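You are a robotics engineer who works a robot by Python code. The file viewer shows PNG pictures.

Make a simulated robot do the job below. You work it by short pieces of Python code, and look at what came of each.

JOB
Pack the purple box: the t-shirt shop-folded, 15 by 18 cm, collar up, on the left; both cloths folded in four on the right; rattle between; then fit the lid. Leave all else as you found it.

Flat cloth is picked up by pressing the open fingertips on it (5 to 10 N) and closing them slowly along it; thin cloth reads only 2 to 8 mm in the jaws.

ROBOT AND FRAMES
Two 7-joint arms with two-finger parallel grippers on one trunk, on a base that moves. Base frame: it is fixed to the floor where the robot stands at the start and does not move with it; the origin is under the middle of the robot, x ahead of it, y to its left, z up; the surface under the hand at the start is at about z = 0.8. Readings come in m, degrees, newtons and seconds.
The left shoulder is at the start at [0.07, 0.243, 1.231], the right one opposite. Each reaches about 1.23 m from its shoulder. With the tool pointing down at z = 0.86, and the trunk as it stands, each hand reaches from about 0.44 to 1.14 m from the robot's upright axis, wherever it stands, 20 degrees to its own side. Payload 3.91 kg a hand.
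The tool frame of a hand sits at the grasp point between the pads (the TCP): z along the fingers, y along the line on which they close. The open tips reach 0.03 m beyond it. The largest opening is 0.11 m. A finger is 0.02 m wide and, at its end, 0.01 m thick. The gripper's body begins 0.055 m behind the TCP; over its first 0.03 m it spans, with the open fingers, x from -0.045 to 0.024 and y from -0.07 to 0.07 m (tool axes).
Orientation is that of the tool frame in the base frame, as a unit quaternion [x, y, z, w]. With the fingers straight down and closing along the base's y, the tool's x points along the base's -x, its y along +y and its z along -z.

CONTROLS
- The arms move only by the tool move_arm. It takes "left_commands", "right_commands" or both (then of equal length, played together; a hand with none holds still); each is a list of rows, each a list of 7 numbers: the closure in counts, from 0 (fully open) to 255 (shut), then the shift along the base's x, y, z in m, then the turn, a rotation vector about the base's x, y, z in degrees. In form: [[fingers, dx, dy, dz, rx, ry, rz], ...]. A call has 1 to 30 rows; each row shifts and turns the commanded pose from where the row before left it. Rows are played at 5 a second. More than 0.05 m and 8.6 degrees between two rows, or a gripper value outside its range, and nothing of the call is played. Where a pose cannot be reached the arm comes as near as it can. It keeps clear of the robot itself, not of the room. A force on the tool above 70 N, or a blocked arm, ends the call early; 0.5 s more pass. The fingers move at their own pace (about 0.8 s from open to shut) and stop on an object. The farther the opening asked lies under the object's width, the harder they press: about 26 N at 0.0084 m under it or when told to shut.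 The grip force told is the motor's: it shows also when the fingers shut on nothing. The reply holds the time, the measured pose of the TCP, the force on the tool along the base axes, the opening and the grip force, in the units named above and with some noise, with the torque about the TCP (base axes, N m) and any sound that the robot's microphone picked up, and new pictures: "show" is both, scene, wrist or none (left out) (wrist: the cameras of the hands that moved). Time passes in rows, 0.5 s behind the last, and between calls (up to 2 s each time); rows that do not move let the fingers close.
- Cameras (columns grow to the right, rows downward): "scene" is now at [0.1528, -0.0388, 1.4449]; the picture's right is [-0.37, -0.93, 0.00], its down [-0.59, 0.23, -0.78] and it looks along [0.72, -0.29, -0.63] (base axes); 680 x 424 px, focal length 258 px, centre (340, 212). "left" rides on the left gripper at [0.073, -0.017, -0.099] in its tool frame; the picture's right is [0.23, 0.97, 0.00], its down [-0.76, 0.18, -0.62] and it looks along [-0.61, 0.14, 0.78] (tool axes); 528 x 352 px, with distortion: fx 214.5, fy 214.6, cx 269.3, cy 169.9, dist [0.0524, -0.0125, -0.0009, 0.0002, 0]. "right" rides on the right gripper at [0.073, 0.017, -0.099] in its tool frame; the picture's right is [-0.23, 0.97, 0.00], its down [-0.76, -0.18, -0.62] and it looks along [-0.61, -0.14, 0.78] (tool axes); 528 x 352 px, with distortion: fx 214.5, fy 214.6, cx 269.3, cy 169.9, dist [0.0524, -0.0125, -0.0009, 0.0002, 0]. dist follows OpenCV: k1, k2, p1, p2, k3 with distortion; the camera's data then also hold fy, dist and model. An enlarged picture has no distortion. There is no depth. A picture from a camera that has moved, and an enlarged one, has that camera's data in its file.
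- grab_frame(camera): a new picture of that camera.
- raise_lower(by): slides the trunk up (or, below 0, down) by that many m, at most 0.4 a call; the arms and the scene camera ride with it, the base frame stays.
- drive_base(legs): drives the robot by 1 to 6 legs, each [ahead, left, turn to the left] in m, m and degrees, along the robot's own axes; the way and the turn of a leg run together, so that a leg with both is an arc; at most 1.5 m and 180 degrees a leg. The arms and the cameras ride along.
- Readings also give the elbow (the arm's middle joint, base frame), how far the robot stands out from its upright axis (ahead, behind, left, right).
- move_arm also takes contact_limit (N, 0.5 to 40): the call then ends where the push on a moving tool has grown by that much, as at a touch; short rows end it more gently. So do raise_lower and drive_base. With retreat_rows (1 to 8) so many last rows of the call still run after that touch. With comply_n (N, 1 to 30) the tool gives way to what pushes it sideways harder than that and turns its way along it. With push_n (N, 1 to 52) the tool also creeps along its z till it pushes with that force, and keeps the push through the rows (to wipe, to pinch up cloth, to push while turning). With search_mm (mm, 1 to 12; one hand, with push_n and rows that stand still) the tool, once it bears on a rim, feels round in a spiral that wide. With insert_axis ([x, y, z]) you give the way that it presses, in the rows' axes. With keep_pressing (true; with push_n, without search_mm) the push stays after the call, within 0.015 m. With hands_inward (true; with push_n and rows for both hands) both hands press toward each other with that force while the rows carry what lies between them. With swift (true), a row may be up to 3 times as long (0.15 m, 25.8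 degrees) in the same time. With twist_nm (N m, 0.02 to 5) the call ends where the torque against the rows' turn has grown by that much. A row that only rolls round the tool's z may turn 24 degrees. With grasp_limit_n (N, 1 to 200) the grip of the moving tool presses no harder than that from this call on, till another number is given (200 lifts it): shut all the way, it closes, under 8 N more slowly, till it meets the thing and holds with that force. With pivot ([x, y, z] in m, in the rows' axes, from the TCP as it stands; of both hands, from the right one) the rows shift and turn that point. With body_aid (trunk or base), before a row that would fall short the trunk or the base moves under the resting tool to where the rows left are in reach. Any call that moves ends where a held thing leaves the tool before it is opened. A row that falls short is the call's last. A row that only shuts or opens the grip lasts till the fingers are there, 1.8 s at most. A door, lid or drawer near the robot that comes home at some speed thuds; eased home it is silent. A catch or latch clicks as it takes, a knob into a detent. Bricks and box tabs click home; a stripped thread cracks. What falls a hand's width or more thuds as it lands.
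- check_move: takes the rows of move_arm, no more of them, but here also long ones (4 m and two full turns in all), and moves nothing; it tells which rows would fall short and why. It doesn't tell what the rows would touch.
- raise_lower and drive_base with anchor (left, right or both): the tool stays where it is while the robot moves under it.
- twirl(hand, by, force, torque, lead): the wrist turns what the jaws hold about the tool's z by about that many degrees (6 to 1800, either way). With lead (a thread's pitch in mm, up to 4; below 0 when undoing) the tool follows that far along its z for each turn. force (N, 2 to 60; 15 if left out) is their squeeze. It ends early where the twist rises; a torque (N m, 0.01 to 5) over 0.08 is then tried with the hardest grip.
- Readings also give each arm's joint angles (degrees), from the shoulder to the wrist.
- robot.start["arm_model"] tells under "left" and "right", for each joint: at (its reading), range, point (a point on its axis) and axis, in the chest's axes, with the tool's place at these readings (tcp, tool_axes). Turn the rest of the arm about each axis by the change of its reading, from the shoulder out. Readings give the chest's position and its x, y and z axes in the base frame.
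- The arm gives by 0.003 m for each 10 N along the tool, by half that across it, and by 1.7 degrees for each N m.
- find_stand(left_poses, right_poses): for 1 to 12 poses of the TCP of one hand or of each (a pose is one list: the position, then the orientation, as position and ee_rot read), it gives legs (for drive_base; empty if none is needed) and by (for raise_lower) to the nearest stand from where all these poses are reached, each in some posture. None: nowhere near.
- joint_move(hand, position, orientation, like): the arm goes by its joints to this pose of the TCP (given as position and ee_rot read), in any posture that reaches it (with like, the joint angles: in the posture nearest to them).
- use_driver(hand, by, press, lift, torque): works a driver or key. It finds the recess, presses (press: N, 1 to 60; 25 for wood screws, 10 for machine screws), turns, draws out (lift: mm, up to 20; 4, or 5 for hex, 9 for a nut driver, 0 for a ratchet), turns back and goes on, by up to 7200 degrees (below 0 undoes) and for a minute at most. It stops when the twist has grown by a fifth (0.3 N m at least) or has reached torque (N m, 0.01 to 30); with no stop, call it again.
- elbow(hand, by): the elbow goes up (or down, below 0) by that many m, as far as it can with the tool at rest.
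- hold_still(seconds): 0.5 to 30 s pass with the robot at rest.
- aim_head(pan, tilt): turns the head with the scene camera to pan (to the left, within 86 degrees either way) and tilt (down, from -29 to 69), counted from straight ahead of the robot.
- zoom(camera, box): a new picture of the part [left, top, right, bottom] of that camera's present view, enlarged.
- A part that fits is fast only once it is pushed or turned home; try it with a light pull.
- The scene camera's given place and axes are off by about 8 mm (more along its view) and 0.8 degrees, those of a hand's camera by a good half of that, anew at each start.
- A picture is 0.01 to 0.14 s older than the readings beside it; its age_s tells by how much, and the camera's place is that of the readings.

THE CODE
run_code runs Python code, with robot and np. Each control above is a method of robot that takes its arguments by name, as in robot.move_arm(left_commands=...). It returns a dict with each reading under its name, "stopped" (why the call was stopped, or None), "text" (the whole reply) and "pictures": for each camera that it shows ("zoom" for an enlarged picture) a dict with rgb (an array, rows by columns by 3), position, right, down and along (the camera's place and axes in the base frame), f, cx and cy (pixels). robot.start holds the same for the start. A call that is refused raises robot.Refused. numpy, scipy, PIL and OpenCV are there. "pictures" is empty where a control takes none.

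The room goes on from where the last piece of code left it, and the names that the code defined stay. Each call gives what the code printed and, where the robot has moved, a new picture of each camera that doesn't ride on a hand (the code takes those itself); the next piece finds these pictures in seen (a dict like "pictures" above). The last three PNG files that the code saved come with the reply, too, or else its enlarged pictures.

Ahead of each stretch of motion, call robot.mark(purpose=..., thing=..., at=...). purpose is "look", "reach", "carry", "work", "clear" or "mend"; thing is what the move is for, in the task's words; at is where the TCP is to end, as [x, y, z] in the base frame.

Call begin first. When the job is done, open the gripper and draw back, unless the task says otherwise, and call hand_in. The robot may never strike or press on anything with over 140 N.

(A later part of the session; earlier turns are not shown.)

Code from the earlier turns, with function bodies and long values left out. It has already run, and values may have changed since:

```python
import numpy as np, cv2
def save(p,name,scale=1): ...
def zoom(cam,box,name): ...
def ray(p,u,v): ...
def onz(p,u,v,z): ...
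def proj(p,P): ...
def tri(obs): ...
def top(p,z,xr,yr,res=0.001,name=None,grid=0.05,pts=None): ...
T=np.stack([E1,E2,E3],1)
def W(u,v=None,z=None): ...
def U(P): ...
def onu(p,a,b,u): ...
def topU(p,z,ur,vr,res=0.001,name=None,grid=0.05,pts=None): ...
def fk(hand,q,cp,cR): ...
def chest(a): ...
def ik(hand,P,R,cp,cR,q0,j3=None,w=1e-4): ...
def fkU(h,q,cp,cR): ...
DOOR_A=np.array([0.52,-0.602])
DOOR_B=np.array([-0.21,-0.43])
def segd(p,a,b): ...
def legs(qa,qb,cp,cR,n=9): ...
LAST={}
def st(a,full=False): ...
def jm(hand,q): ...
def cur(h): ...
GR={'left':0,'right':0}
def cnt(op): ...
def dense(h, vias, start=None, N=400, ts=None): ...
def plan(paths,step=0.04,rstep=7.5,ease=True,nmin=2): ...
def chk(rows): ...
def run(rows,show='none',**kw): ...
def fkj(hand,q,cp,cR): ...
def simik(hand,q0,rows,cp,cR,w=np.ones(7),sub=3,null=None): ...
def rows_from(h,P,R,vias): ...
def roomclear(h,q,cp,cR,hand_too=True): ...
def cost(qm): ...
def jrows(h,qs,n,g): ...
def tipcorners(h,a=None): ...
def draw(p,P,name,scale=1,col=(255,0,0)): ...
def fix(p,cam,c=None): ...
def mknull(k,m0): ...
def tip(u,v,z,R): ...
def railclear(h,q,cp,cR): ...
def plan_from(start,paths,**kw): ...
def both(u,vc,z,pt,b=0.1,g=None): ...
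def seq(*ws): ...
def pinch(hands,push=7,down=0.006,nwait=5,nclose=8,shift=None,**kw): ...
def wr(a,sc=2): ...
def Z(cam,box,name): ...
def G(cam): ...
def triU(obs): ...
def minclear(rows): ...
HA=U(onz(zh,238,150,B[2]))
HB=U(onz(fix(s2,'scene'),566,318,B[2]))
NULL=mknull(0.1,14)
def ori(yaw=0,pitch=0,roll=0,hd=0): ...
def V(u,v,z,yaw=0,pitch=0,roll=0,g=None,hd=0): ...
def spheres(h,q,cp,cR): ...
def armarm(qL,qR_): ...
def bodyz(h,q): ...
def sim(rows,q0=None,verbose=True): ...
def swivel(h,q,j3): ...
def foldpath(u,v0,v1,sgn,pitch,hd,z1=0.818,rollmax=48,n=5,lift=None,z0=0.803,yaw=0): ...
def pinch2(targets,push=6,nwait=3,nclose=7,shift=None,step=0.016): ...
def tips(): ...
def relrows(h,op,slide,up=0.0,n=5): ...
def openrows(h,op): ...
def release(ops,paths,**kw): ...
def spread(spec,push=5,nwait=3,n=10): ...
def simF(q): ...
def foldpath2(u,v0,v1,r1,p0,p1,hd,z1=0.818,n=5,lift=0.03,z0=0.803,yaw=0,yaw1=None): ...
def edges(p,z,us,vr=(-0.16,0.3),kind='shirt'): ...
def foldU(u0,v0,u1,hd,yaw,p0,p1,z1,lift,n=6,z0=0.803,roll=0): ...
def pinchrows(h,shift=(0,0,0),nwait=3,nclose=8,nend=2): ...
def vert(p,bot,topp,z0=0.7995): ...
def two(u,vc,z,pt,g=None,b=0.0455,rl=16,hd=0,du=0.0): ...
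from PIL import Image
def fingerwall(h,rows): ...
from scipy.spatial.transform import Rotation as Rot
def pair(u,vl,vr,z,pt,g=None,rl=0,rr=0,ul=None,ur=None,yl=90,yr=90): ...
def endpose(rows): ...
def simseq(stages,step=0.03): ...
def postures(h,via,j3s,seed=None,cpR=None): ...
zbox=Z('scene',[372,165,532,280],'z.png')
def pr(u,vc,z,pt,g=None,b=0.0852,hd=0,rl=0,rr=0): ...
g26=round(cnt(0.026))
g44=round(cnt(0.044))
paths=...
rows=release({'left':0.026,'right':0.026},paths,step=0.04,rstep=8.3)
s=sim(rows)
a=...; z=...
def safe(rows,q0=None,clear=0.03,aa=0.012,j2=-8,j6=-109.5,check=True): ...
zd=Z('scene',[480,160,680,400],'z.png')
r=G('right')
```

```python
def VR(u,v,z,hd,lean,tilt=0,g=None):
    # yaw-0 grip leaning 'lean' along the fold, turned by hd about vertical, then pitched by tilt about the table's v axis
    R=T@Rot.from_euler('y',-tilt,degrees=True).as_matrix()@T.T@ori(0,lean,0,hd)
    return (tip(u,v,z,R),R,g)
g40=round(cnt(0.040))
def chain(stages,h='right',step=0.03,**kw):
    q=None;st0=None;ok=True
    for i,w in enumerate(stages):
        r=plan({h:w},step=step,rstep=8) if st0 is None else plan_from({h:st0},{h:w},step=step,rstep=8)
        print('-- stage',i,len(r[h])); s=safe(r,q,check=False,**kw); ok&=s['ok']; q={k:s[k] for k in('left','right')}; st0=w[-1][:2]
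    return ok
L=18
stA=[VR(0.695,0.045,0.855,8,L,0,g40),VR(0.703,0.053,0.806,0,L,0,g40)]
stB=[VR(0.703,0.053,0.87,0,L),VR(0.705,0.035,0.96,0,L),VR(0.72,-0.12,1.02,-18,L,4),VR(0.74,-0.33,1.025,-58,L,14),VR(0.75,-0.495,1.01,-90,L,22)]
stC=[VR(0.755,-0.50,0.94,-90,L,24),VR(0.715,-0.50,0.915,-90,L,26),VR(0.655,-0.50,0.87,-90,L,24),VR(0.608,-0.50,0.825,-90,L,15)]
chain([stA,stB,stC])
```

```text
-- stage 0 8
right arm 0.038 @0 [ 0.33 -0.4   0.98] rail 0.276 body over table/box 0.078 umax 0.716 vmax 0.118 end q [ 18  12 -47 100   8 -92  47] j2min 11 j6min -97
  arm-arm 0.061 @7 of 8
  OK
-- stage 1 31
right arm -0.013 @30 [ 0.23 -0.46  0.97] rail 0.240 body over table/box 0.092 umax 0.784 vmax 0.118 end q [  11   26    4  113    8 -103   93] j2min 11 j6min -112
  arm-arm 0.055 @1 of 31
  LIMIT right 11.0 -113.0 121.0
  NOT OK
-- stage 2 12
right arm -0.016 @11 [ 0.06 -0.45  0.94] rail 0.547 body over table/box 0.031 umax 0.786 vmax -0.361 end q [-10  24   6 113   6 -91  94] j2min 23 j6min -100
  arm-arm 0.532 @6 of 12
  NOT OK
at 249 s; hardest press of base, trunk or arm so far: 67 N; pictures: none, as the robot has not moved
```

```python
def bottom(h,q,lo=-60,hi=40):
    best=None;qq=np.array(q,float);cp,cR=chest(LAST)
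    z0=fkU(h,qq,cp,cR)[2][3][2]
    for j in np.arange(qq[2],hi,2.0):
        qq=swivel(h,qq,j);z=fkU(h,qq,cp,cR)[2][3][2]
        if best is None or z<best[0]: best=(z,qq.copy())
        elif z>best[0]+0.001: break
    return best[1],best[0]-z0
def chain(stages,h='right',step=0.03,q=None,st0=None,**kw):
    ok=True
    for i,w in enumerate(stages):
        if isinstance(w,(int,float)):
            qb,dz=bottom(h,q[h]); qb[2]-=w; qb=swivel(h,q[h],qb[2]); q[h]=qb; print('-- elbow dz %.3f'%dz,np.round(qb),fkU(h,qb,*chest(LAST))[2][3].round(2)); continue
        r=plan({h:w},step=step,rstep=8) if st0 is None else plan_from({h:st0},{h:w},step=step,rstep=8)
        print('-- stage',i,len(r[h])); s=safe(r,q,check=False,**kw); ok&=s['ok']; q={k:s[k] for k in('left','right')}; st0=w[-1][:2]
    return ok
L=20
stA=[VR(0.695,0.045,0.855,8,L,0,g40),VR(0.703,0.053,0.806,0,L,0,g40)]
stB1=[VR(0.703,0.053,0.87,0,L),VR(0.71,0.035,0.955,0,L,2),VR(0.745,-0.10,1.015,-15,L,10)]
stB2=[VR(0.755,-0.31,1.015,-55,L,22),VR(0.755,-0.495,1.005,-90,L,28)]
stC=[VR(0.755,-0.50,0.94,-90,L,26),VR(0.715,-0.50,0.915,-90,L,26),VR(0.655,-0.50,0.87,-90,L,24),VR(0.608,-0.50,0.825,-90,L,15)]
chain([stA,stB1,3,stB2,stC])
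```

```text
-- stage 0 8
right arm 0.038 @0 [ 0.33 -0.4   0.98] rail 0.280 body over table/box 0.076 umax 0.712 vmax 0.118 end q [ 18  12 -47 101   6 -91  48] j2min 12 j6min -97
  arm-arm 0.061 @7 of 8
  OK
-- stage 1 14
right arm 0.051 @13 [ 0.32 -0.39  0.97] rail 0.244 body over table/box 0.089 umax 0.743 vmax 0.118 end q [  22   20  -34  119    8 -105   53] j2min 11 j6min -106
  arm-arm 0.054 @4 of 14
  OK
-- elbow dz -0.056 [  12.   -0.  -17.  119.  -11. -104.   28.] [ 0.25 -0.21  0.91]
-- stage 3 15
right arm 0.148 @14 [ 0.28 -0.22  0.92] rail 0.278 body over table/box 0.171 umax 0.780 vmax -0.034 end q [ 16  -2  24 114 -16 -94  64] j2min -2 j6min -103
  arm-arm 0.202 @0 of 15
  OK
-- stage 4 11
right arm 0.091 @10 [ 0.12 -0.19  0.89] rail 0.546 body over table/box 0.026 umax 0.783 vmax -0.358 end q [ -1  -5  26 113 -15 -88  62] j2min -5 j6min -92
  arm-arm 0.443 @6 of 11
  OK
at 249 s; hardest press of base, trunk or arm so far: 67 N; pictures: none, as the robot has not moved
```

```python
rows=plan({'right':[VR(0.69,0.04,0.86,12,L,0,g40),VR(0.702,0.053,0.825,0,L,0,g40),VR(0.703,0.0535,0.8075,0,L,0,g40)]},step=0.02,rstep=7)
s=safe(rows)
if s['ok']:
    robot.mark(purpose="reach",thing="striped cloth",at=W(0.693,0.0535,0.835).tolist())
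    a=run(rows,show='wrist'); wr(a); tips()
```

```text
right arm 0.036 @0 [ 0.33 -0.4   0.98] rail 0.281 body over table/box 0.078 umax 0.712 vmax 0.119 end q [ 18  12 -47 101   6 -91  48] j2min 11 j6min -97
  arm-arm 0.057 @7 of 9
9 rows: every row is in reach
  OK
t 251.6 stopped None
  left U [0.6601 0.2529 0.971 ] F [ 0.1 -0.2 -0.1] open 0.026 grip 0.0 elb [0.11  0.372 0.902] q [ -4  12  -8 128   4 -85 104]
  right U [0.6932 0.055  0.8349] F [-0.3 -0.1  0. ] open 0.0398 grip 0.0 elb [ 0.29 -0.31  0.93] q [ 18  12 -47 101   6 -90  47]
   ["right joints allow a turn about the tool's z of: [80.0, -290.0]", 'hardest press of base, trunk or arm so far: 67 N', 'stops so far: 3, the hardest at 87 N']
left tip [0.6779 0.2528 0.9469]
right tip [0.7035 0.0549 0.8067]
at 252 s; hardest press of base, trunk or arm so far: 67 N; pictures: scene, r.png
```

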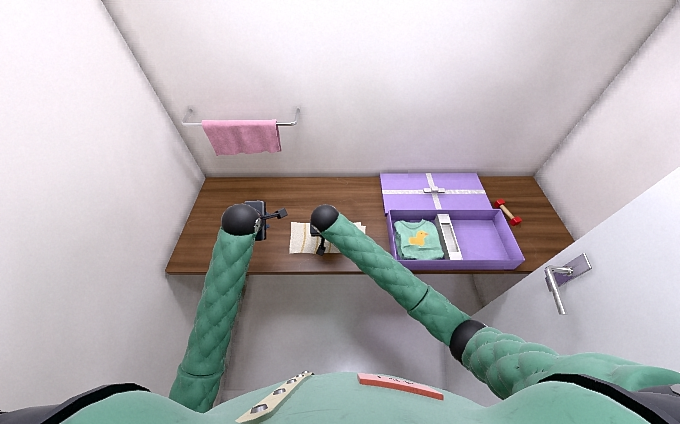

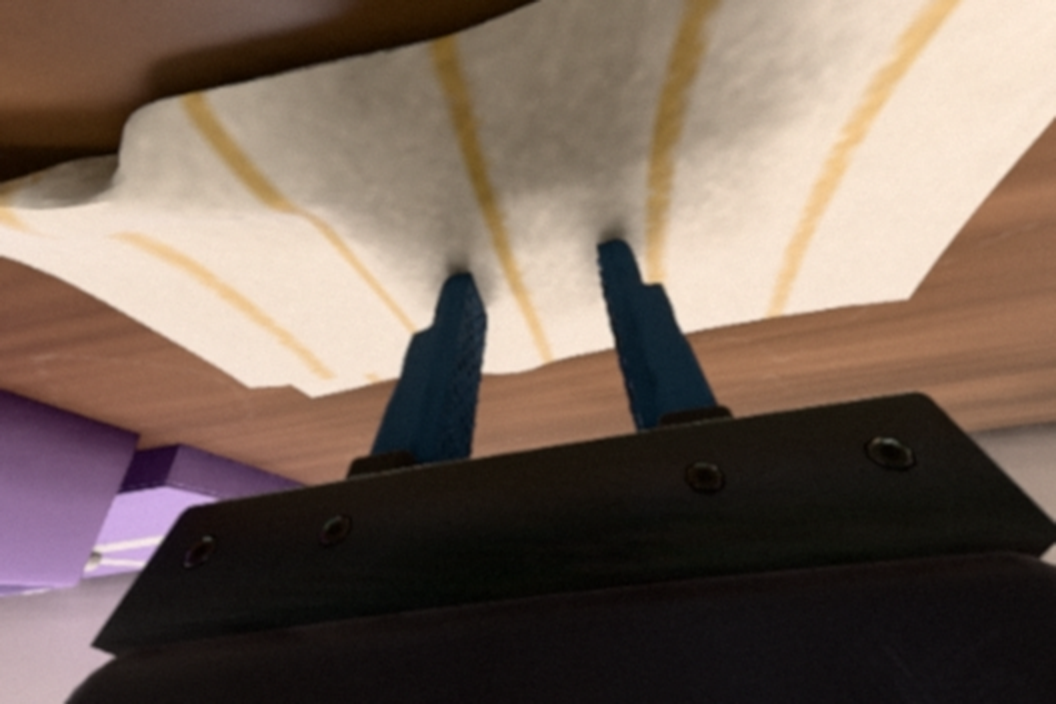

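```python
robot.mark(purpose="work",thing="striped cloth",at=W(0.695,0.054,0.832).tolist())
a=run({'right':pinchrows('right',nwait=3,nclose=8,nend=2)},show='wrist',push_n=7); wr(a); tips()
z=Z('scene',[280,195,380,270],'z.png')
```

```text
t 259.5 stopped None
  left U [0.6602 0.2531 0.971 ] F [ 0.1 -0.2 -0.1] open 0.026 grip 0.0 elb [0.111 0.372 0.902] q [ -4  12  -8 128   4 -85 104]
  right U [0.6957 0.0549 0.8321] F [-1.  -1.1  9.1] open 0.0047 grip 2.4 elb [ 0.29  -0.309  0.93 ] q [ 18  12 -47 101   6 -90  47]
   ["right joints allow a turn about the tool's z of: [70.0, -290.0]", 'hardest press of base, trunk or arm so far: 67 N', 'stops so far: 3, the hardest at 87 N']
left tip [0.6781 0.2529 0.9469]
right tip [0.7062 0.0549 0.804 ]
at 260 s; hardest press of base, trunk or arm so far: 67 N; pictures: scene, r.png, z.png
```

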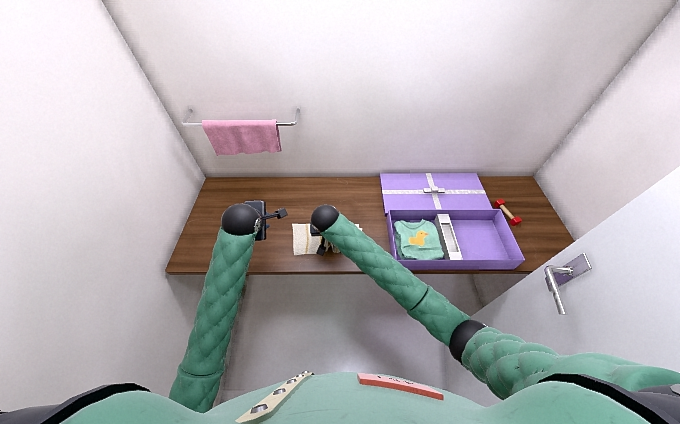

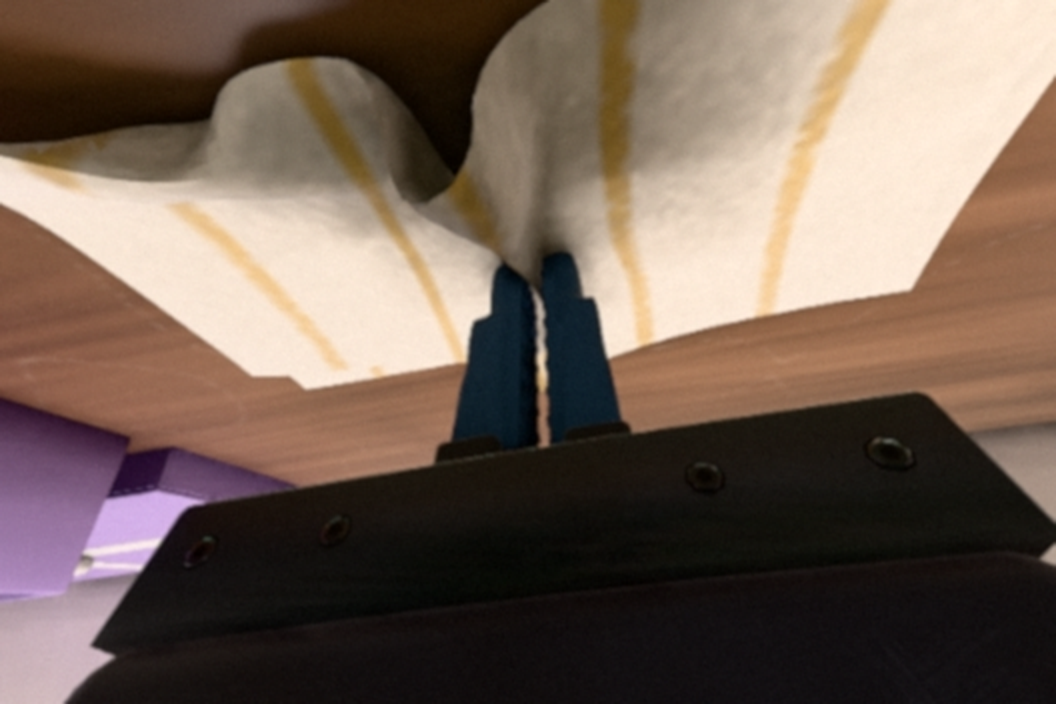

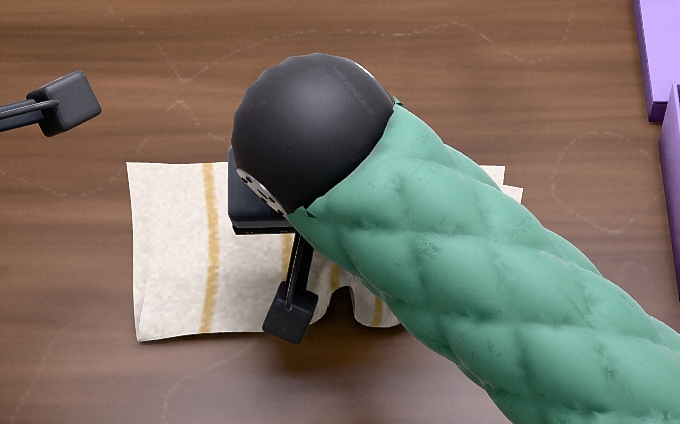

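```python
rows={'right':[[255,0,0,0.002,0,0,0],[255,0,0,0.001,0,0,0],[255,0,0,0,0,0,0]]}
a=run(rows)
if a['right_finger_force']>15 and a['right_opening']>0.0025:
    rows=plan({'right':[VR(0.704,0.054,0.87,0,L),VR(0.708,0.05,0.955,0,L,1)]},step=0.022)
    s=safe(rows)
    if s['ok']:
        a=run(rows,show='wrist'); wr(a); tips()
        z=Z('scene',[270,160,390,270],'z.png')
```

```text
t 260.8 stopped None
  left U [0.6602 0.2532 0.9711] F [ 0.2 -0.  -0.1] open 0.026 grip 0.1 elb [0.11  0.373 0.902] q [ -4  12  -8 128   4 -85 104]
  right U [0.6953 0.0547 0.8323] F [0.2 0.1 4.2] open 0.0026 grip 26.6 elb [ 0.29  -0.309  0.929] q [ 17  12 -47 101   6 -90  47]
   ["right joints allow a turn about the tool's z of: [80.0, -290.0]", 'hardest press of base, trunk or arm so far: 67 N', 'stops so far: 3, the hardest at 87 N']
right arm 0.138 @8 [ 0.34 -0.3   0.95] rail 0.238 body over table/box 0.085 umax 0.715 vmax 0.119 end q [  23   11  -44  112    9 -105   46] j2min 10 j6min -105
  arm-arm 0.050 @6 of 9
9 rows: every row is in reach
  OK
t 263.0 stopped None
  left U [0.6603 0.2532 0.9709] F [ 0.2 -0.1  0.1] open 0.026 grip 0.1 elb [0.11  0.373 0.902] q [ -4  12  -8 128   4 -85 104]
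  right U [0.6972 0.0492 0.9817] F [ 0.  -0.1 -0.3] open 0.0026 grip 26.4 elb [ 0.335 -0.3    0.947] q [  22   10  -43  112    9 -106   46]
   ["right joints allow a turn about the tool's z of: [70.0, -290.0]", 'hardest press of base, trunk or arm so far: 67 N', 'stops so far: 3, the hardest at 87 N']
left tip [0.6781 0.2531 0.9468]
right tip [0.7078 0.0493 0.9536]
at 264 s; hardest press of base, trunk or arm so far: 67 N; pictures: scene, r.png, z.png
```

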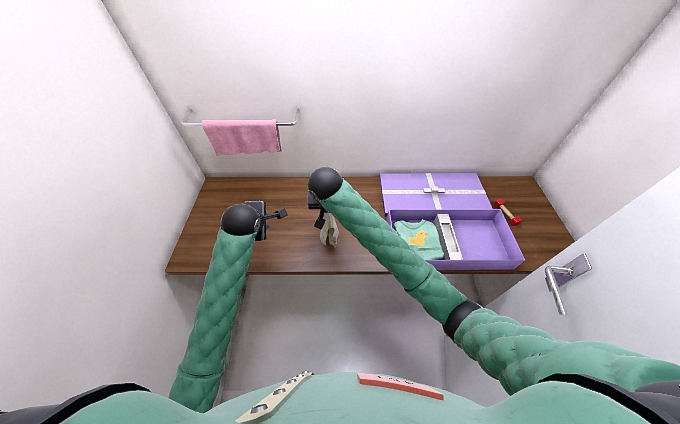

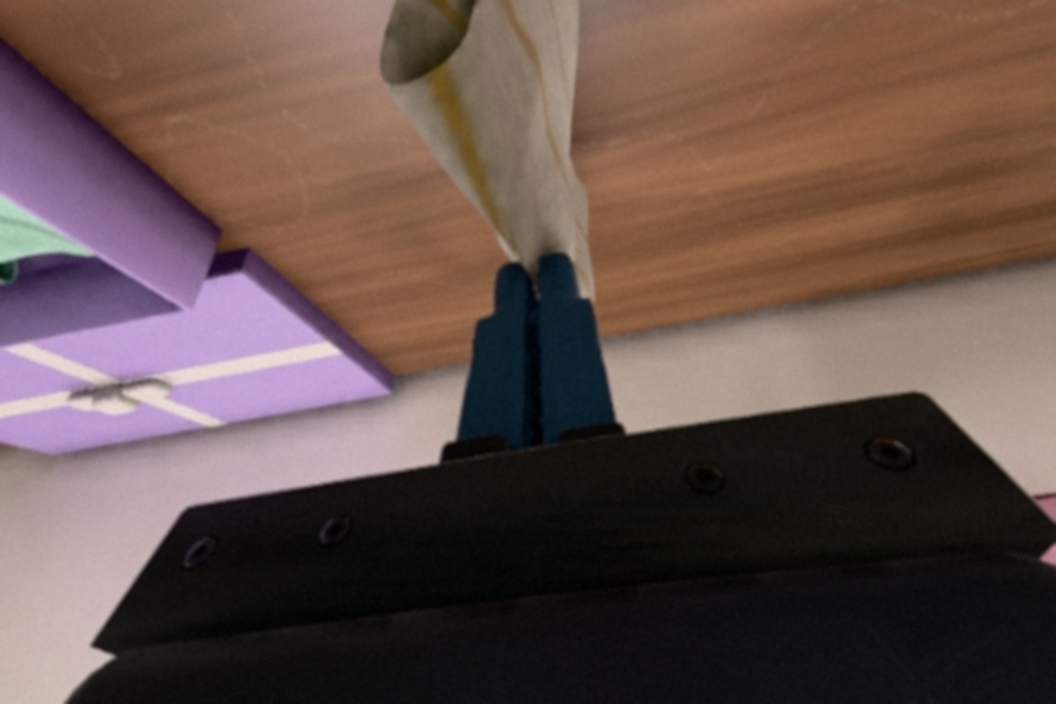

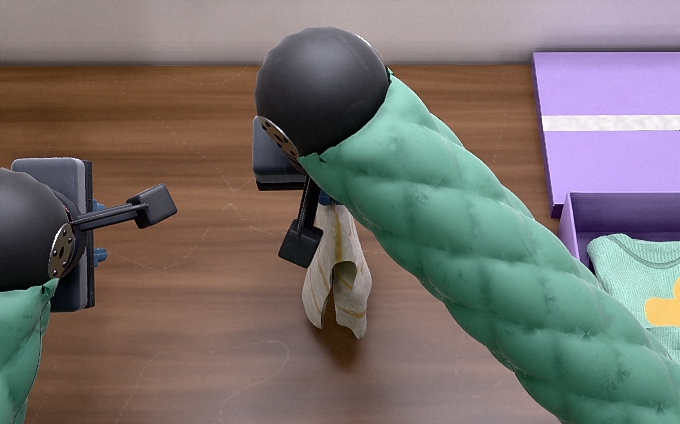

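```python
z=Z('scene',[305,205,355,255],'z.png')
z2=Z('right',[150,0,370,170],'r.png')
```

```text
at 265 s; hardest press of base, trunk or arm so far: 67 N; pictures: z.png, r.png
```

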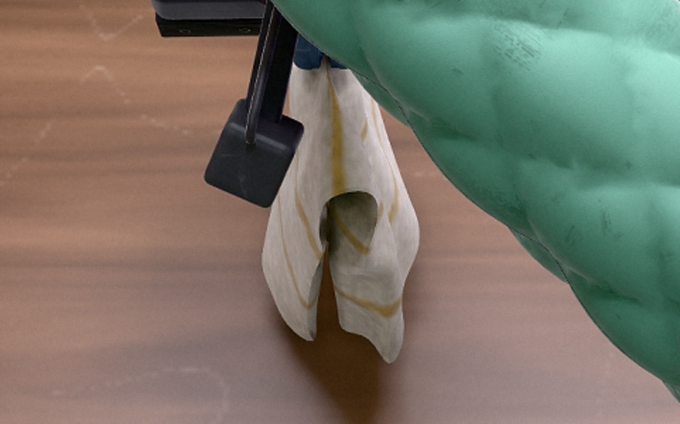

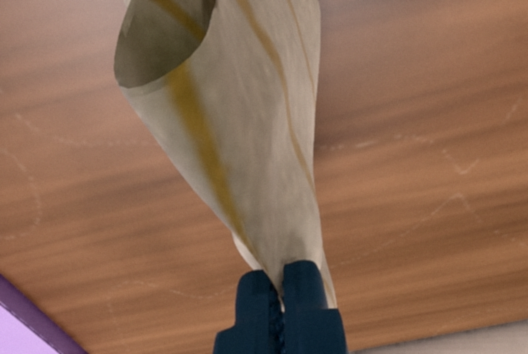

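```python
print(triU([(z,337,192),(z2,180,65)]))
for p in[(312,340),(390,360),(262,260),(420,235)]:
    print(p,[U(onz(z,*p,zz)).round(3) for zz in(0.82,0.84,0.87)])
l=G('left'); Image.fromarray(l['rgb']).save('l.png')
```

```text
(array([0.6378, 0.0429, 0.9515]), [0.0015, 0.0015])
(312, 340) [array([0.653, 0.056, 0.82 ]), array([0.641, 0.055, 0.84 ]), array([0.624, 0.054, 0.87 ])]
(390, 360) [array([0.643, 0.023, 0.82 ]), array([0.632, 0.023, 0.84 ]), array([0.614, 0.023, 0.87 ])]
(262, 260) [array([0.693, 0.079, 0.82 ]), array([0.681, 0.077, 0.84 ]), array([0.662, 0.075, 0.87 ])]
(420, 235) [array([0.706, 0.01 , 0.82 ]), array([0.693, 0.01 , 0.84 ]), array([0.673, 0.01 , 0.87 ])]
at 265 s; hardest press of base, trunk or arm so far: 67 N; pictures: l.png
```

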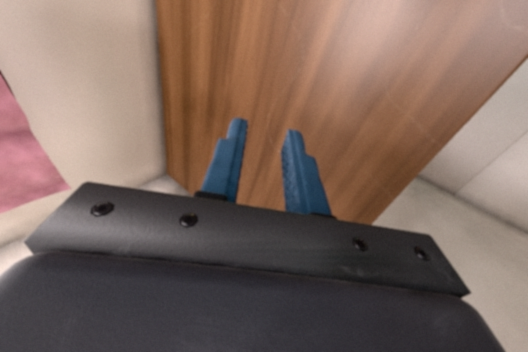

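```python
rows=plan({'right':[VR(0.725,0.0,0.995,-4,L,5),VR(0.748,-0.10,1.015,-15,L,11)]},step=0.03,rstep=7)
s=safe(rows)
if s['ok']:
    robot.mark(purpose="carry",thing="striped cloth",at=W(0.60,-0.49,0.85).tolist())
    a=run(rows)
    qb,dz=bottom('right',LAST['right_joint angles']); print(np.round(qb),dz)
    for j3 in(-28,-24,-21):
        q=swivel('right',LAST['right_joint angles'],j3); print(j3,np.round(q),fkU('right',q,*chest(LAST))[2][3].round(3))
    print(fkU('right',LAST['right_joint angles'],*chest(LAST))[2][3].round(3))
```

```text
right arm 0.058 @6 [ 0.32 -0.38  0.96] rail 0.241 body over table/box 0.235 umax 0.743 vmax 0.104 end q [  21   19  -34  120    7 -104   52] j2min 11 j6min -106
  arm-arm 0.067 @0 of 7
7 rows: every row is in reach
  OK
t 267.6 stopped None
  left U [0.6603 0.2522 0.9712] F [0.3 0.1 0. ] open 0.026 grip 0.0 elb [0.11  0.373 0.901] q [ -4  12  -8 128   4 -85 104]
  right U [ 0.7331 -0.0977  1.0411] F [-0.2  0.  -0.3] open 0.0026 grip 26.0 elb [ 0.32  -0.384  0.96 ] q [  21   19  -34  120    6 -104   51]
   ["right joints allow a turn about the tool's z of: [80.0, -300.0]", 'hardest press of base, trunk or arm so far: 67 N', 'stops so far: 3, the hardest at 87 N']
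[  11.   -3.  -16.  120.  -13. -102.   25.] -0.05168896366551601
-28 [  17.   13.  -28.  120.    1. -104.   44.] [ 0.293 -0.331  0.938]
-24 [  15.    9.  -24.  120.   -4. -104.   38.] [ 0.275 -0.289  0.924]
-21 [  13.    5.  -21.  120.   -7. -104.   33.] [ 0.263 -0.254  0.916]
[ 0.317 -0.381  0.962]
at 268 s; hardest press of base, trunk or arm so far: 67 N; pictures: scene
```

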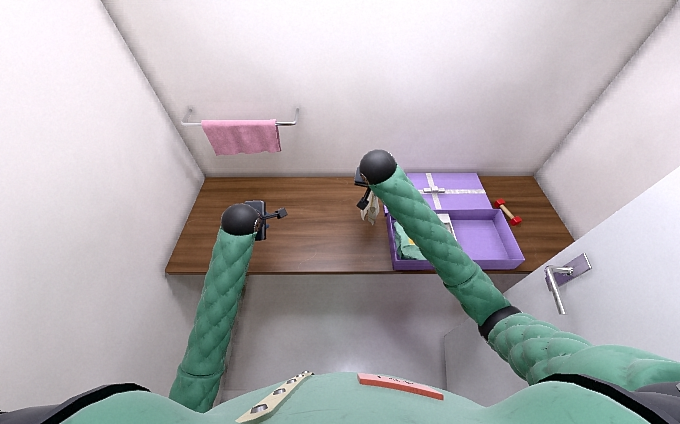

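```python
a=robot.elbow(hand='right',by=-0.04); st(a)
stB2=[VR(0.755,-0.31,1.015,-55,L,25),VR(0.755,-0.497,1.005,-90,L,36)]
stC=[VR(0.757,-0.50,0.937,-90,L,42),VR(0.727,-0.50,0.919,-90,L,42),VR(0.69,-0.50,0.905,-90,L,38)]
stD=[VR(0.65,-0.50,0.872,-90,L,27),VR(0.608,-0.50,0.825,-90,L,15)]
chain([stB2,stC,stD])
```

```text
t 269.1 stopped None
  left U [0.6602 0.2534 0.971 ] F [ 0.4  0.1 -0.2] open 0.026 grip 0.1 elb [0.11  0.373 0.902] q [ -4  12  -8 128   4 -85 104]
  right U [ 0.7325 -0.0959  1.0411] F [-0.1  0.2 -0.5] open 0.0026 grip 25.9 elb [ 0.272 -0.276  0.919] q [  14    7  -23  120   -5 -104   36]
   ['hardest press of base, trunk or arm so far: 67 N', 'stops so far: 3, the hardest at 87 N']
-- stage 0 15
right arm 0.111 @14 [ 0.23 -0.27  0.91] rail 0.279 body over table/box 0.158 umax 0.765 vmax -0.034 end q [ 10   3  20 116  -8 -87  73] j2min 3 j6min -103
  arm-arm 0.202 @0 of 15
  OK
-- stage 1 7
right arm 0.081 @6 [ 0.12 -0.24  0.89] rail 0.554 body over table/box 0.055 umax 0.764 vmax -0.359 end q [ -2   1  23 116  -5 -74  74] j2min 0 j6min -83
  arm-arm 0.489 @0 of 7
  OK
-- stage 2 5
right arm 0.073 @3 [ 0.1  -0.26  0.89] rail 0.602 body over table/box 0.027 umax 0.690 vmax -0.361 end q [ -5   2  21 114 -10 -89  71] j2min 0 j6min -89
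  arm-arm 0.501 @0 of 5
  OK
at 269 s; hardest press of base, trunk or arm so far: 67 N; pictures: scene
```

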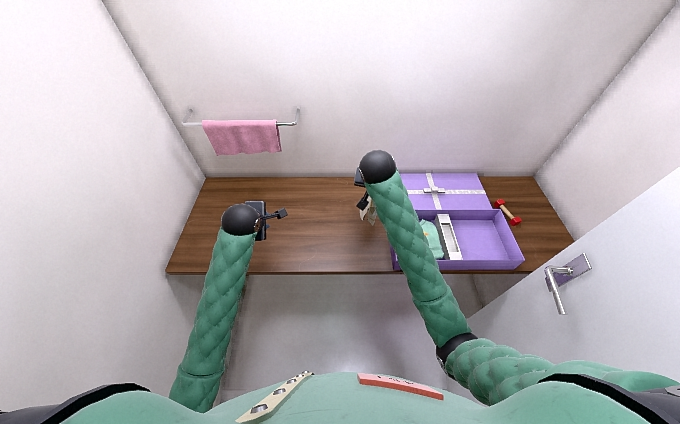

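```python
rows=plan({'right':[VR(0.752,-0.31,1.015,-55,L,25),VR(0.75,-0.47,1.008,-86,L,35),VR(0.752,-0.50,0.985,-90,L,39)]},step=0.03,rstep=7)
s=safe(rows)
if s['ok']:
    a=run(rows,show='wrist'); wr(a); tips()
    z=Z('scene',[420,170,530,275],'z.png')
    r=G('right'); t=topU(r,0.8706,(0.52,0.82),(-0.66,-0.33),0.0005,'t.png',grid=0.02)
```

```text
right arm 0.106 @14 [ 0.21 -0.26  0.9 ] rail 0.280 body over table/box 0.133 umax 0.759 vmax -0.035 end q [  8   3  21 116  -7 -81  74] j2min 2 j6min -103
  arm-arm 0.202 @0 of 15
15 rows: every row is in reach
  OK
t 273.5 stopped None
  left U [0.6603 0.2517 0.9713] F [ 0.4  0.1 -0.2] open 0.026 grip 0.0 elb [0.11  0.372 0.902] q [ -4  12  -8 128   4 -85 104]
  right U [ 0.7344 -0.4913  1.0079] F [-0.3  0.  -0.4] open 0.0026 grip 26.0 elb [ 0.212 -0.262  0.902] q [  8   2  21 116  -6 -81  74]
   ["right joints allow a turn about the tool's z of: [30.0, -330.0]", 'hardest press of base, trunk or arm so far: 67 N', 'stops so far: 3, the hardest at 87 N']
left tip [0.6781 0.2516 0.9472]
right tip [ 0.7522 -0.5017  0.9861]
at 274 s; hardest press of base, trunk or arm so far: 67 N; pictures: scene, r.png, z.png, t.png
```

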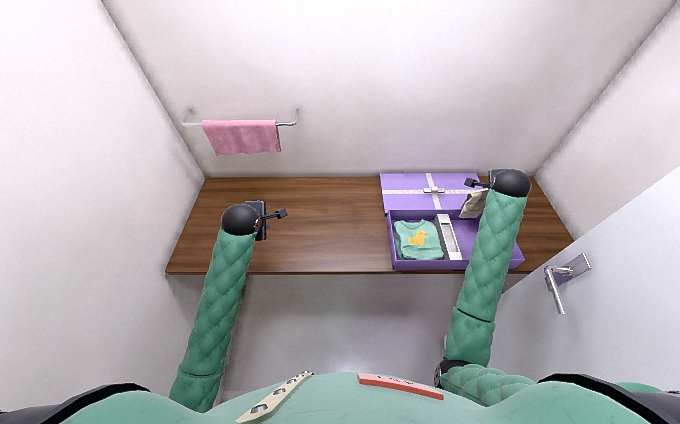

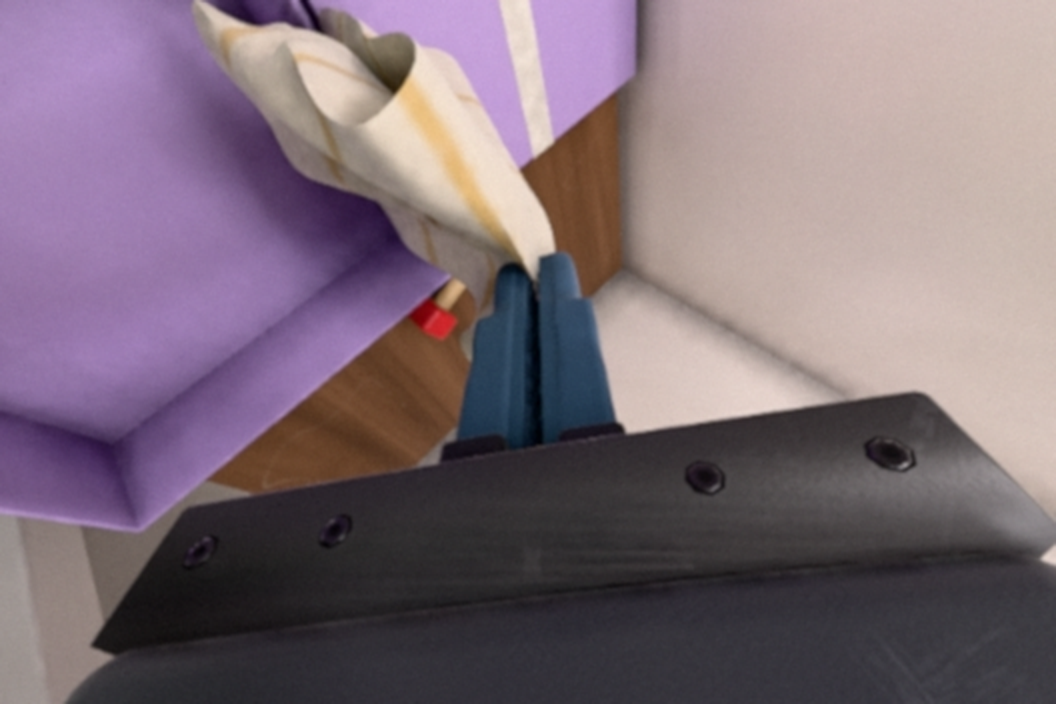

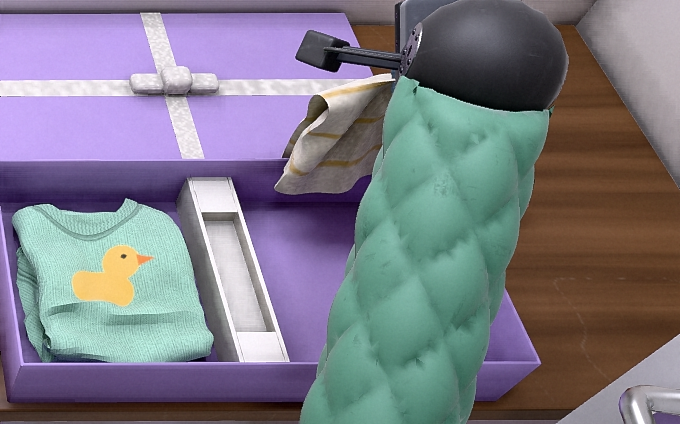

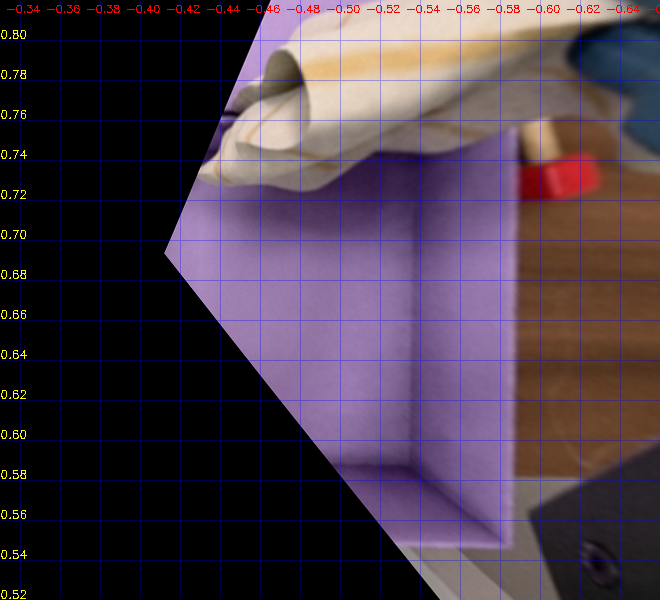

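```python
z=Z('scene',[452,185,492,225],'z.png')
z2=Z('right',[60,0,260,130],'r.png')
t=topU(zbox,0.8706,(0.52,0.82),(-0.66,-0.13),0.0005,'t.png',grid=0.02)
```

```text
at 274 s; hardest press of base, trunk or arm so far: 67 N; pictures: z.png, r.png, t.png
```

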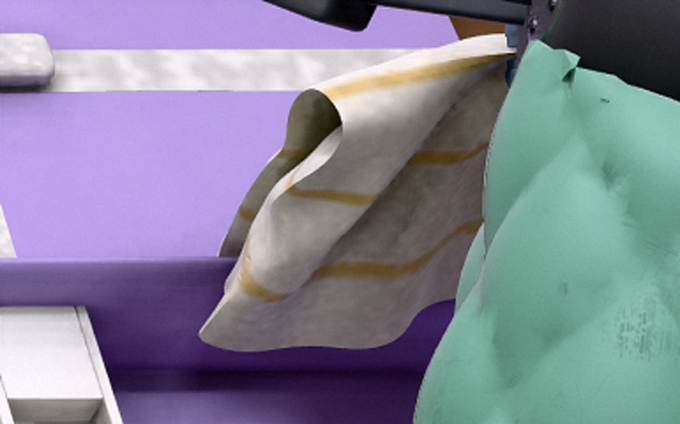

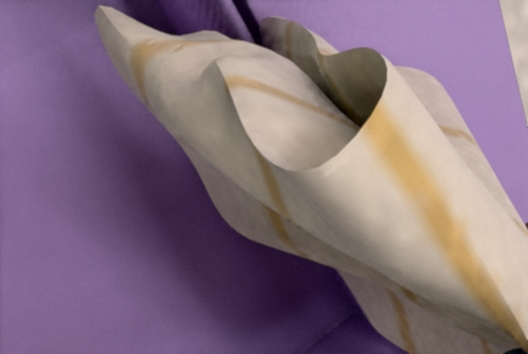

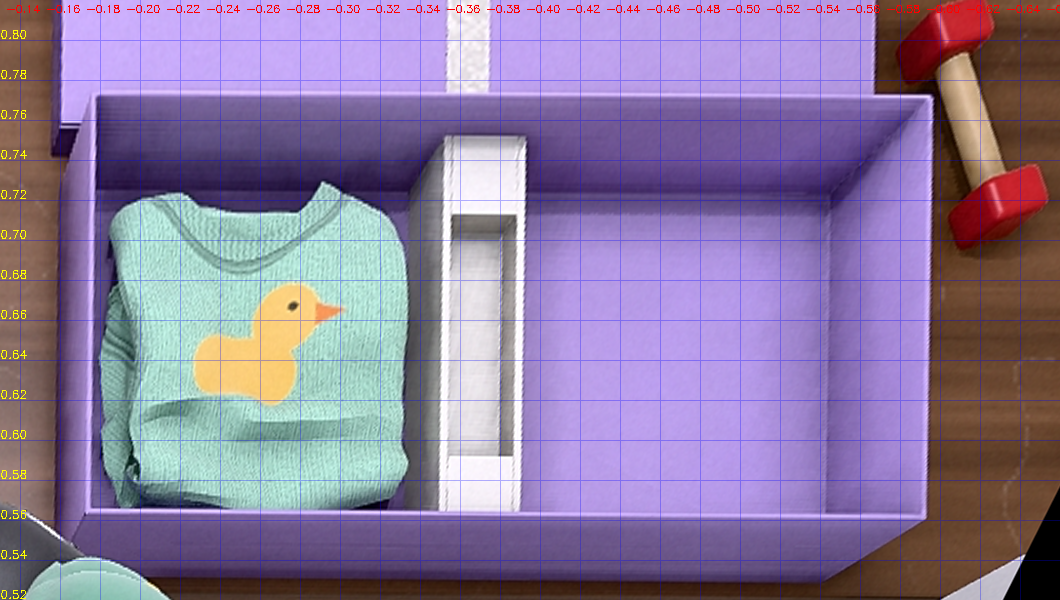

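```python
HD=-91.5
rows=plan({'right':[VR(0.727,-0.499,0.985,HD,L,40),VR(0.730,-0.498,0.962,HD,L,41),VR(0.738,-0.498,0.938,HD,L,42),VR(0.712,-0.498,0.919,HD,L,42),VR(0.675,-0.497,0.902,HD,L,38)]},step=0.013,rstep=7)
s=safe(rows)
if s['ok']:
    a=run(rows,show='wrist'); wr(a); tips()
    z=Z('scene',[440,190,510,260],'z.png')
```

```text
right arm 0.080 @15 [ 0.11 -0.23  0.89] rail 0.564 body over table/box 0.053 umax 0.748 vmax -0.359 end q [ -3  -1  23 118  -4 -74  74] j2min 0 j6min -80
  arm-arm 0.484 @8 of 16
16 rows: every row is in reach
  OK
t 277.3 stopped None
  left U [0.6602 0.2519 0.9712] F [ 0.4 -0.1 -0.2] open 0.026 grip 0.1 elb [0.111 0.372 0.902] q [ -4  12  -8 127   4 -85 104]
  right U [ 0.6579 -0.4862  0.924 ] F [0.  0.3 0.2] open 0.0026 grip 25.7 elb [ 0.116 -0.234  0.89 ] q [ -2  -1  23 118  -4 -73  74]
   ["right joints allow a turn about the tool's z of: [20.0, -340.0]", 'hardest press of base, trunk or arm so far: 67 N', 'stops so far: 3, the hardest at 87 N']
left tip [0.6781 0.2518 0.9471]
right tip [ 0.6751 -0.4963  0.9016]
at 278 s; hardest press of base, trunk or arm so far: 67 N; pictures: scene, r.png, z.png
```

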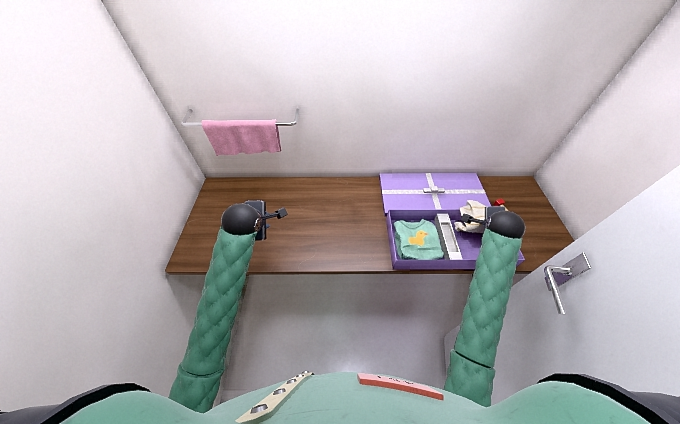

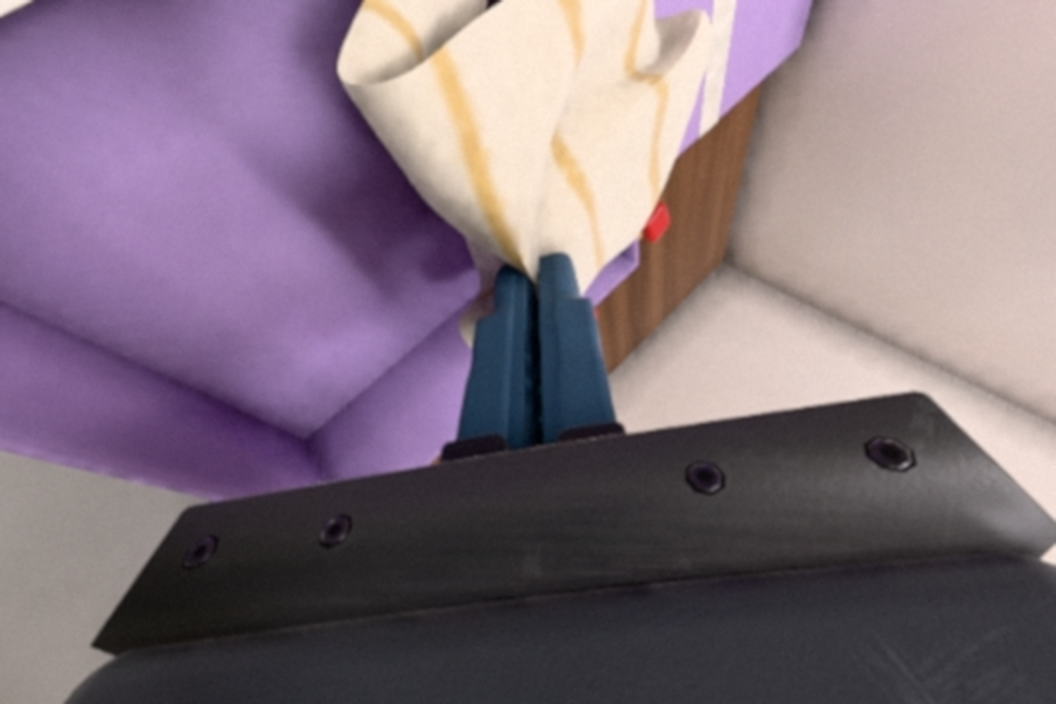

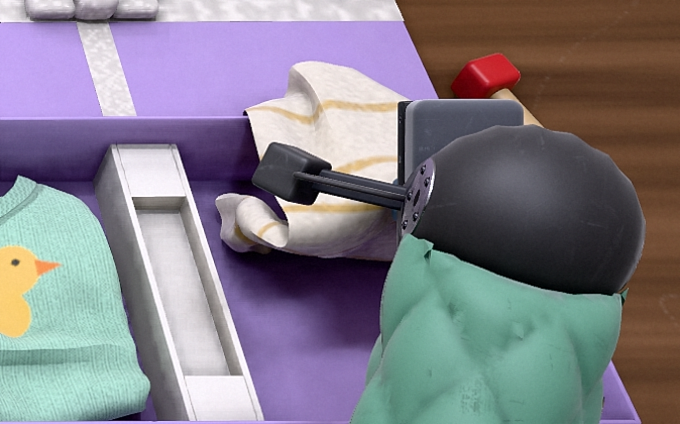

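```python
def handpts(p,R,op,h='right'):
    P=[]
    for zz in np.arange(0.03,-0.056,-0.004):
        th=np.interp(-zz,[-0.03,-0.012,-0.008,0.01,0.03,0.055],[0.010,0.011,0.016,0.019,0.022,0.027])
        for x in(-0.0105,0.0105):
            for sg in(-1,1):
                for y in(op/2,op/2+th): P.append([x,sg*y,zz])
    for y in np.linspace(-0.07,0.07,29):
        for x in(-0.03,0,0.024):
            for zz in(-0.055,-0.07,-0.085): P.append([x,y,zz])
    for y in np.linspace(-0.03,0.03,7): P.append([-0.045,y,-0.065])
    cy=0.017 if h=='right' else -0.017
    P+=[[0.073+x,cy+y,-0.099+z] for x in(-.018,0,.018) for y in(-.016,0,.016) for z in(-.018,.012)]
    return U(p+np.array(P)@R.T)
BOXC=np.array([0.6595,-0.381]);BOXA=np.radians(-1.6);BH=np.array([0.1065,0.2095]);RIM=0.871
def boxclear(P):
    c,s_=np.cos(BOXA),np.sin(BOXA);d=P[:,:2]-BOXC;x=d[:,0]*c+d[:,1]*s_;y=-d[:,0]*s_+d[:,1]*c;z=P[:,2]
    def bx(x0,x1,y0,y1,z1):
        dx=np.maximum(np.maximum(x0-x,x-x1),0);dy=np.maximum(np.maximum(y0-y,y-y1),0);dz=np.maximum(z-z1,0);return np.sqrt(dx**2+dy**2+dz**2).min()
    a,b=BH
    return dict(front=bx(-a,-a+.0035,-b,b,RIM),far=bx(a-.0035,a,-b,b,RIM),left=bx(-a,a,b-.0035,b,RIM),right=bx(-a,a,-b,-b+.0035,RIM),div=bx(-a,a,-.021,.021,0.843))
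def boxcheck(rows,h='right',op=None):
    p,R=cur(h);out=[]
    for r in rows[h]:
        for k in range(2):
            p=p+np.array(r[1:4])/2;R=Rot.from_rotvec(np.radians(r[4:7])/2).as_matrix()@R
            o=op if op is not None else max(0.003,0.11*(1-r[0]/255))
            out.append(boxclear(handpts(p,R,o,h)))
    print({k:(round(min(o[k] for o in out),4),int(np.argmin([o[k] for o in out])//2)) for k in out[0]},len(rows[h]))
    return min(min(o.values()) for o in out)
print(cnt(0.026),0.11*(1-cnt(0.026)/255))
rows=plan({'right':[VR(0.652,-0.497,0.868,HD,L,28),VR(0.628,-0.496,0.841,HD,L,19),VR(0.596,-0.495,0.826,HD,L,11)]},step=0.013,rstep=5)
boxcheck(rows); s=safe(rows)
```

```text
194.72727272727275 0.025999999999999995
{'front': (np.float64(0.0098), 9), 'far': (np.float64(0.0813), 0), 'left': (np.float64(0.1962), 9), 'right': (np.float64(0.0799), 3), 'div': (np.float64(0.0612), 9)} 10
right arm 0.078 @9 [ 0.1  -0.25  0.89] rail 0.603 body over table/box 0.023 umax 0.683 vmax -0.357 end q [ -4   2  21 114 -12 -94  70] j2min 0 j6min -93
  arm-arm 0.489 @0 of 10
10 rows: every row is in reach
  OK
at 278 s; hardest press of base, trunk or arm so far: 67 N; pictures: scene
```

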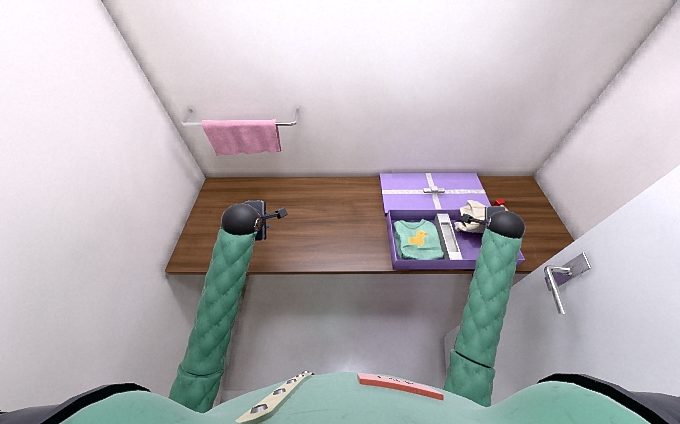

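```python
a=run(rows,show='wrist'); wr(a); tips()
z=Z('scene',[440,200,520,270],'z.png')
```

```text
t 280.3 stopped None
  left U [0.6601 0.2519 0.9712] F [ 0.3 -0.   0.1] open 0.026 grip 0.0 elb [0.111 0.372 0.901] q [ -4  12  -8 127   4 -85 104]
  right U [ 0.5907 -0.4849  0.8539] F [ 0.1  0.1 -0.4] open 0.0023 grip 25.7 elb [ 0.104 -0.254  0.89 ] q [ -4   2  21 114 -12 -94  70]
   ["right joints allow a turn about the tool's z of: [30.0, -320.0]", 'hardest press of base, trunk or arm so far: 67 N', 'stops so far: 3, the hardest at 87 N']
left tip [0.678  0.2518 0.9471]
right tip [ 0.5957 -0.4951  0.8261]
at 280 s; hardest press of base, trunk or arm so far: 67 N; pictures: scene, r.png, z.png
```

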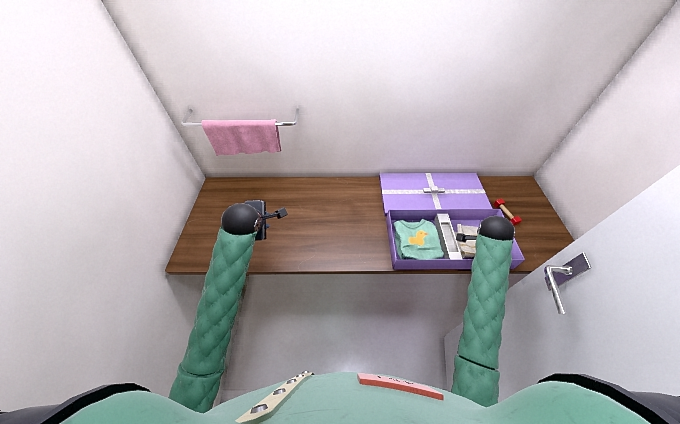

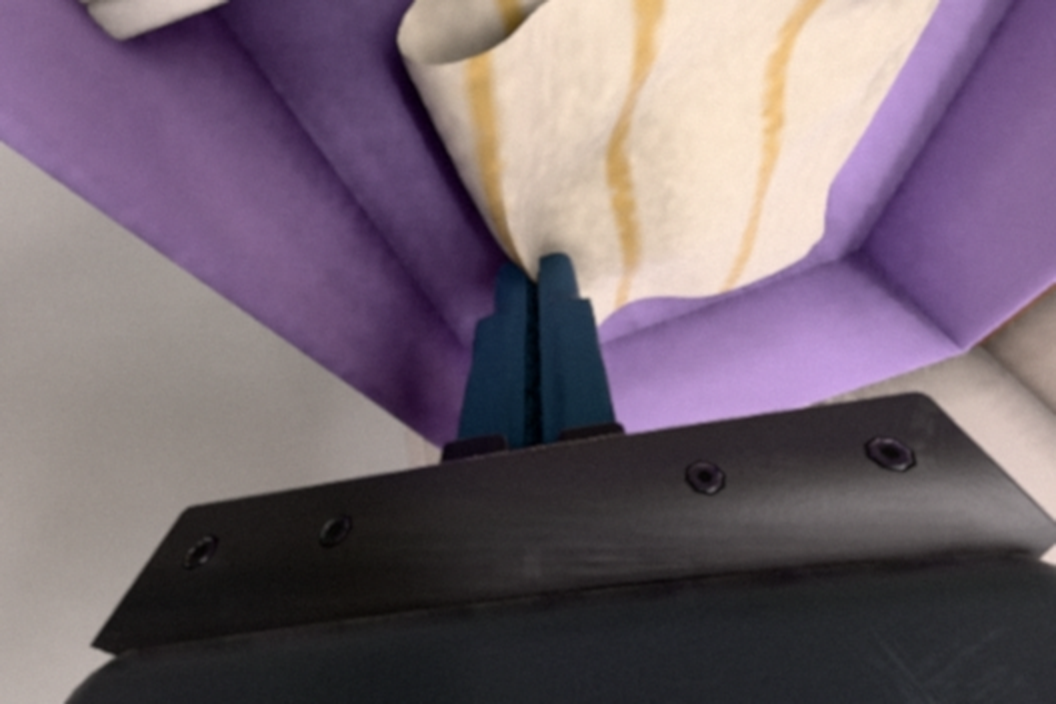

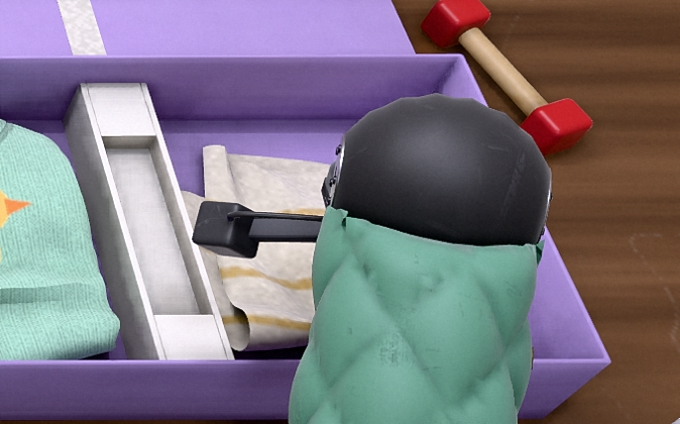

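```python
g20=round(cnt(0.020))
r0={'right':[[g20,0,0,0,0,0,0]]}
sv=dict(GR); GR['right']=g20
r1=plan({'right':[VR(0.591,-0.495,0.842,HD,L,7,g20),VR(0.585,-0.49,0.872,HD,L,8,g20),VR(0.61,-0.465,0.93,HD,12,14,g20),VR(0.64,-0.44,0.965,HD,6,18,g20)]},step=0.028)
GR.update(sv)
rows={'right':r0['right']+r1['right']}
c=boxcheck(rows); s=safe(rows)
if s['ok'] and c>0.0025:
    robot.mark(purpose="clear",thing="striped cloth",at=W(0.63,-0.44,0.99).tolist())
    a=run(rows,show='wrist'); wr(a); tips()
    z=Z('scene',[440,200,520,270],'z.png')
    r=G('right'); t=topU(r,0.81,(0.52,0.80),(-0.64,-0.36),0.0004,'t.png',grid=0.02)
```

```text
{'front': (np.float64(0.0016), 0), 'far': (np.float64(0.1152), 0), 'left': (np.float64(0.1965), 0), 'right': (np.float64(0.0802), 1), 'div': (np.float64(0.0615), 0)} 9
right arm 0.078 @1 [ 0.11 -0.26  0.89] rail 0.567 body over table/box 0.031 umax 0.678 vmax -0.332 end q [   6   -1   24  123   -2 -109   67] j2min -1 j6min -109
  arm-arm 0.468 @8 of 9
9 rows: every row is in reach
  OK
at 280 s; hardest press of base, trunk or arm so far: 67 N; pictures: scene
```

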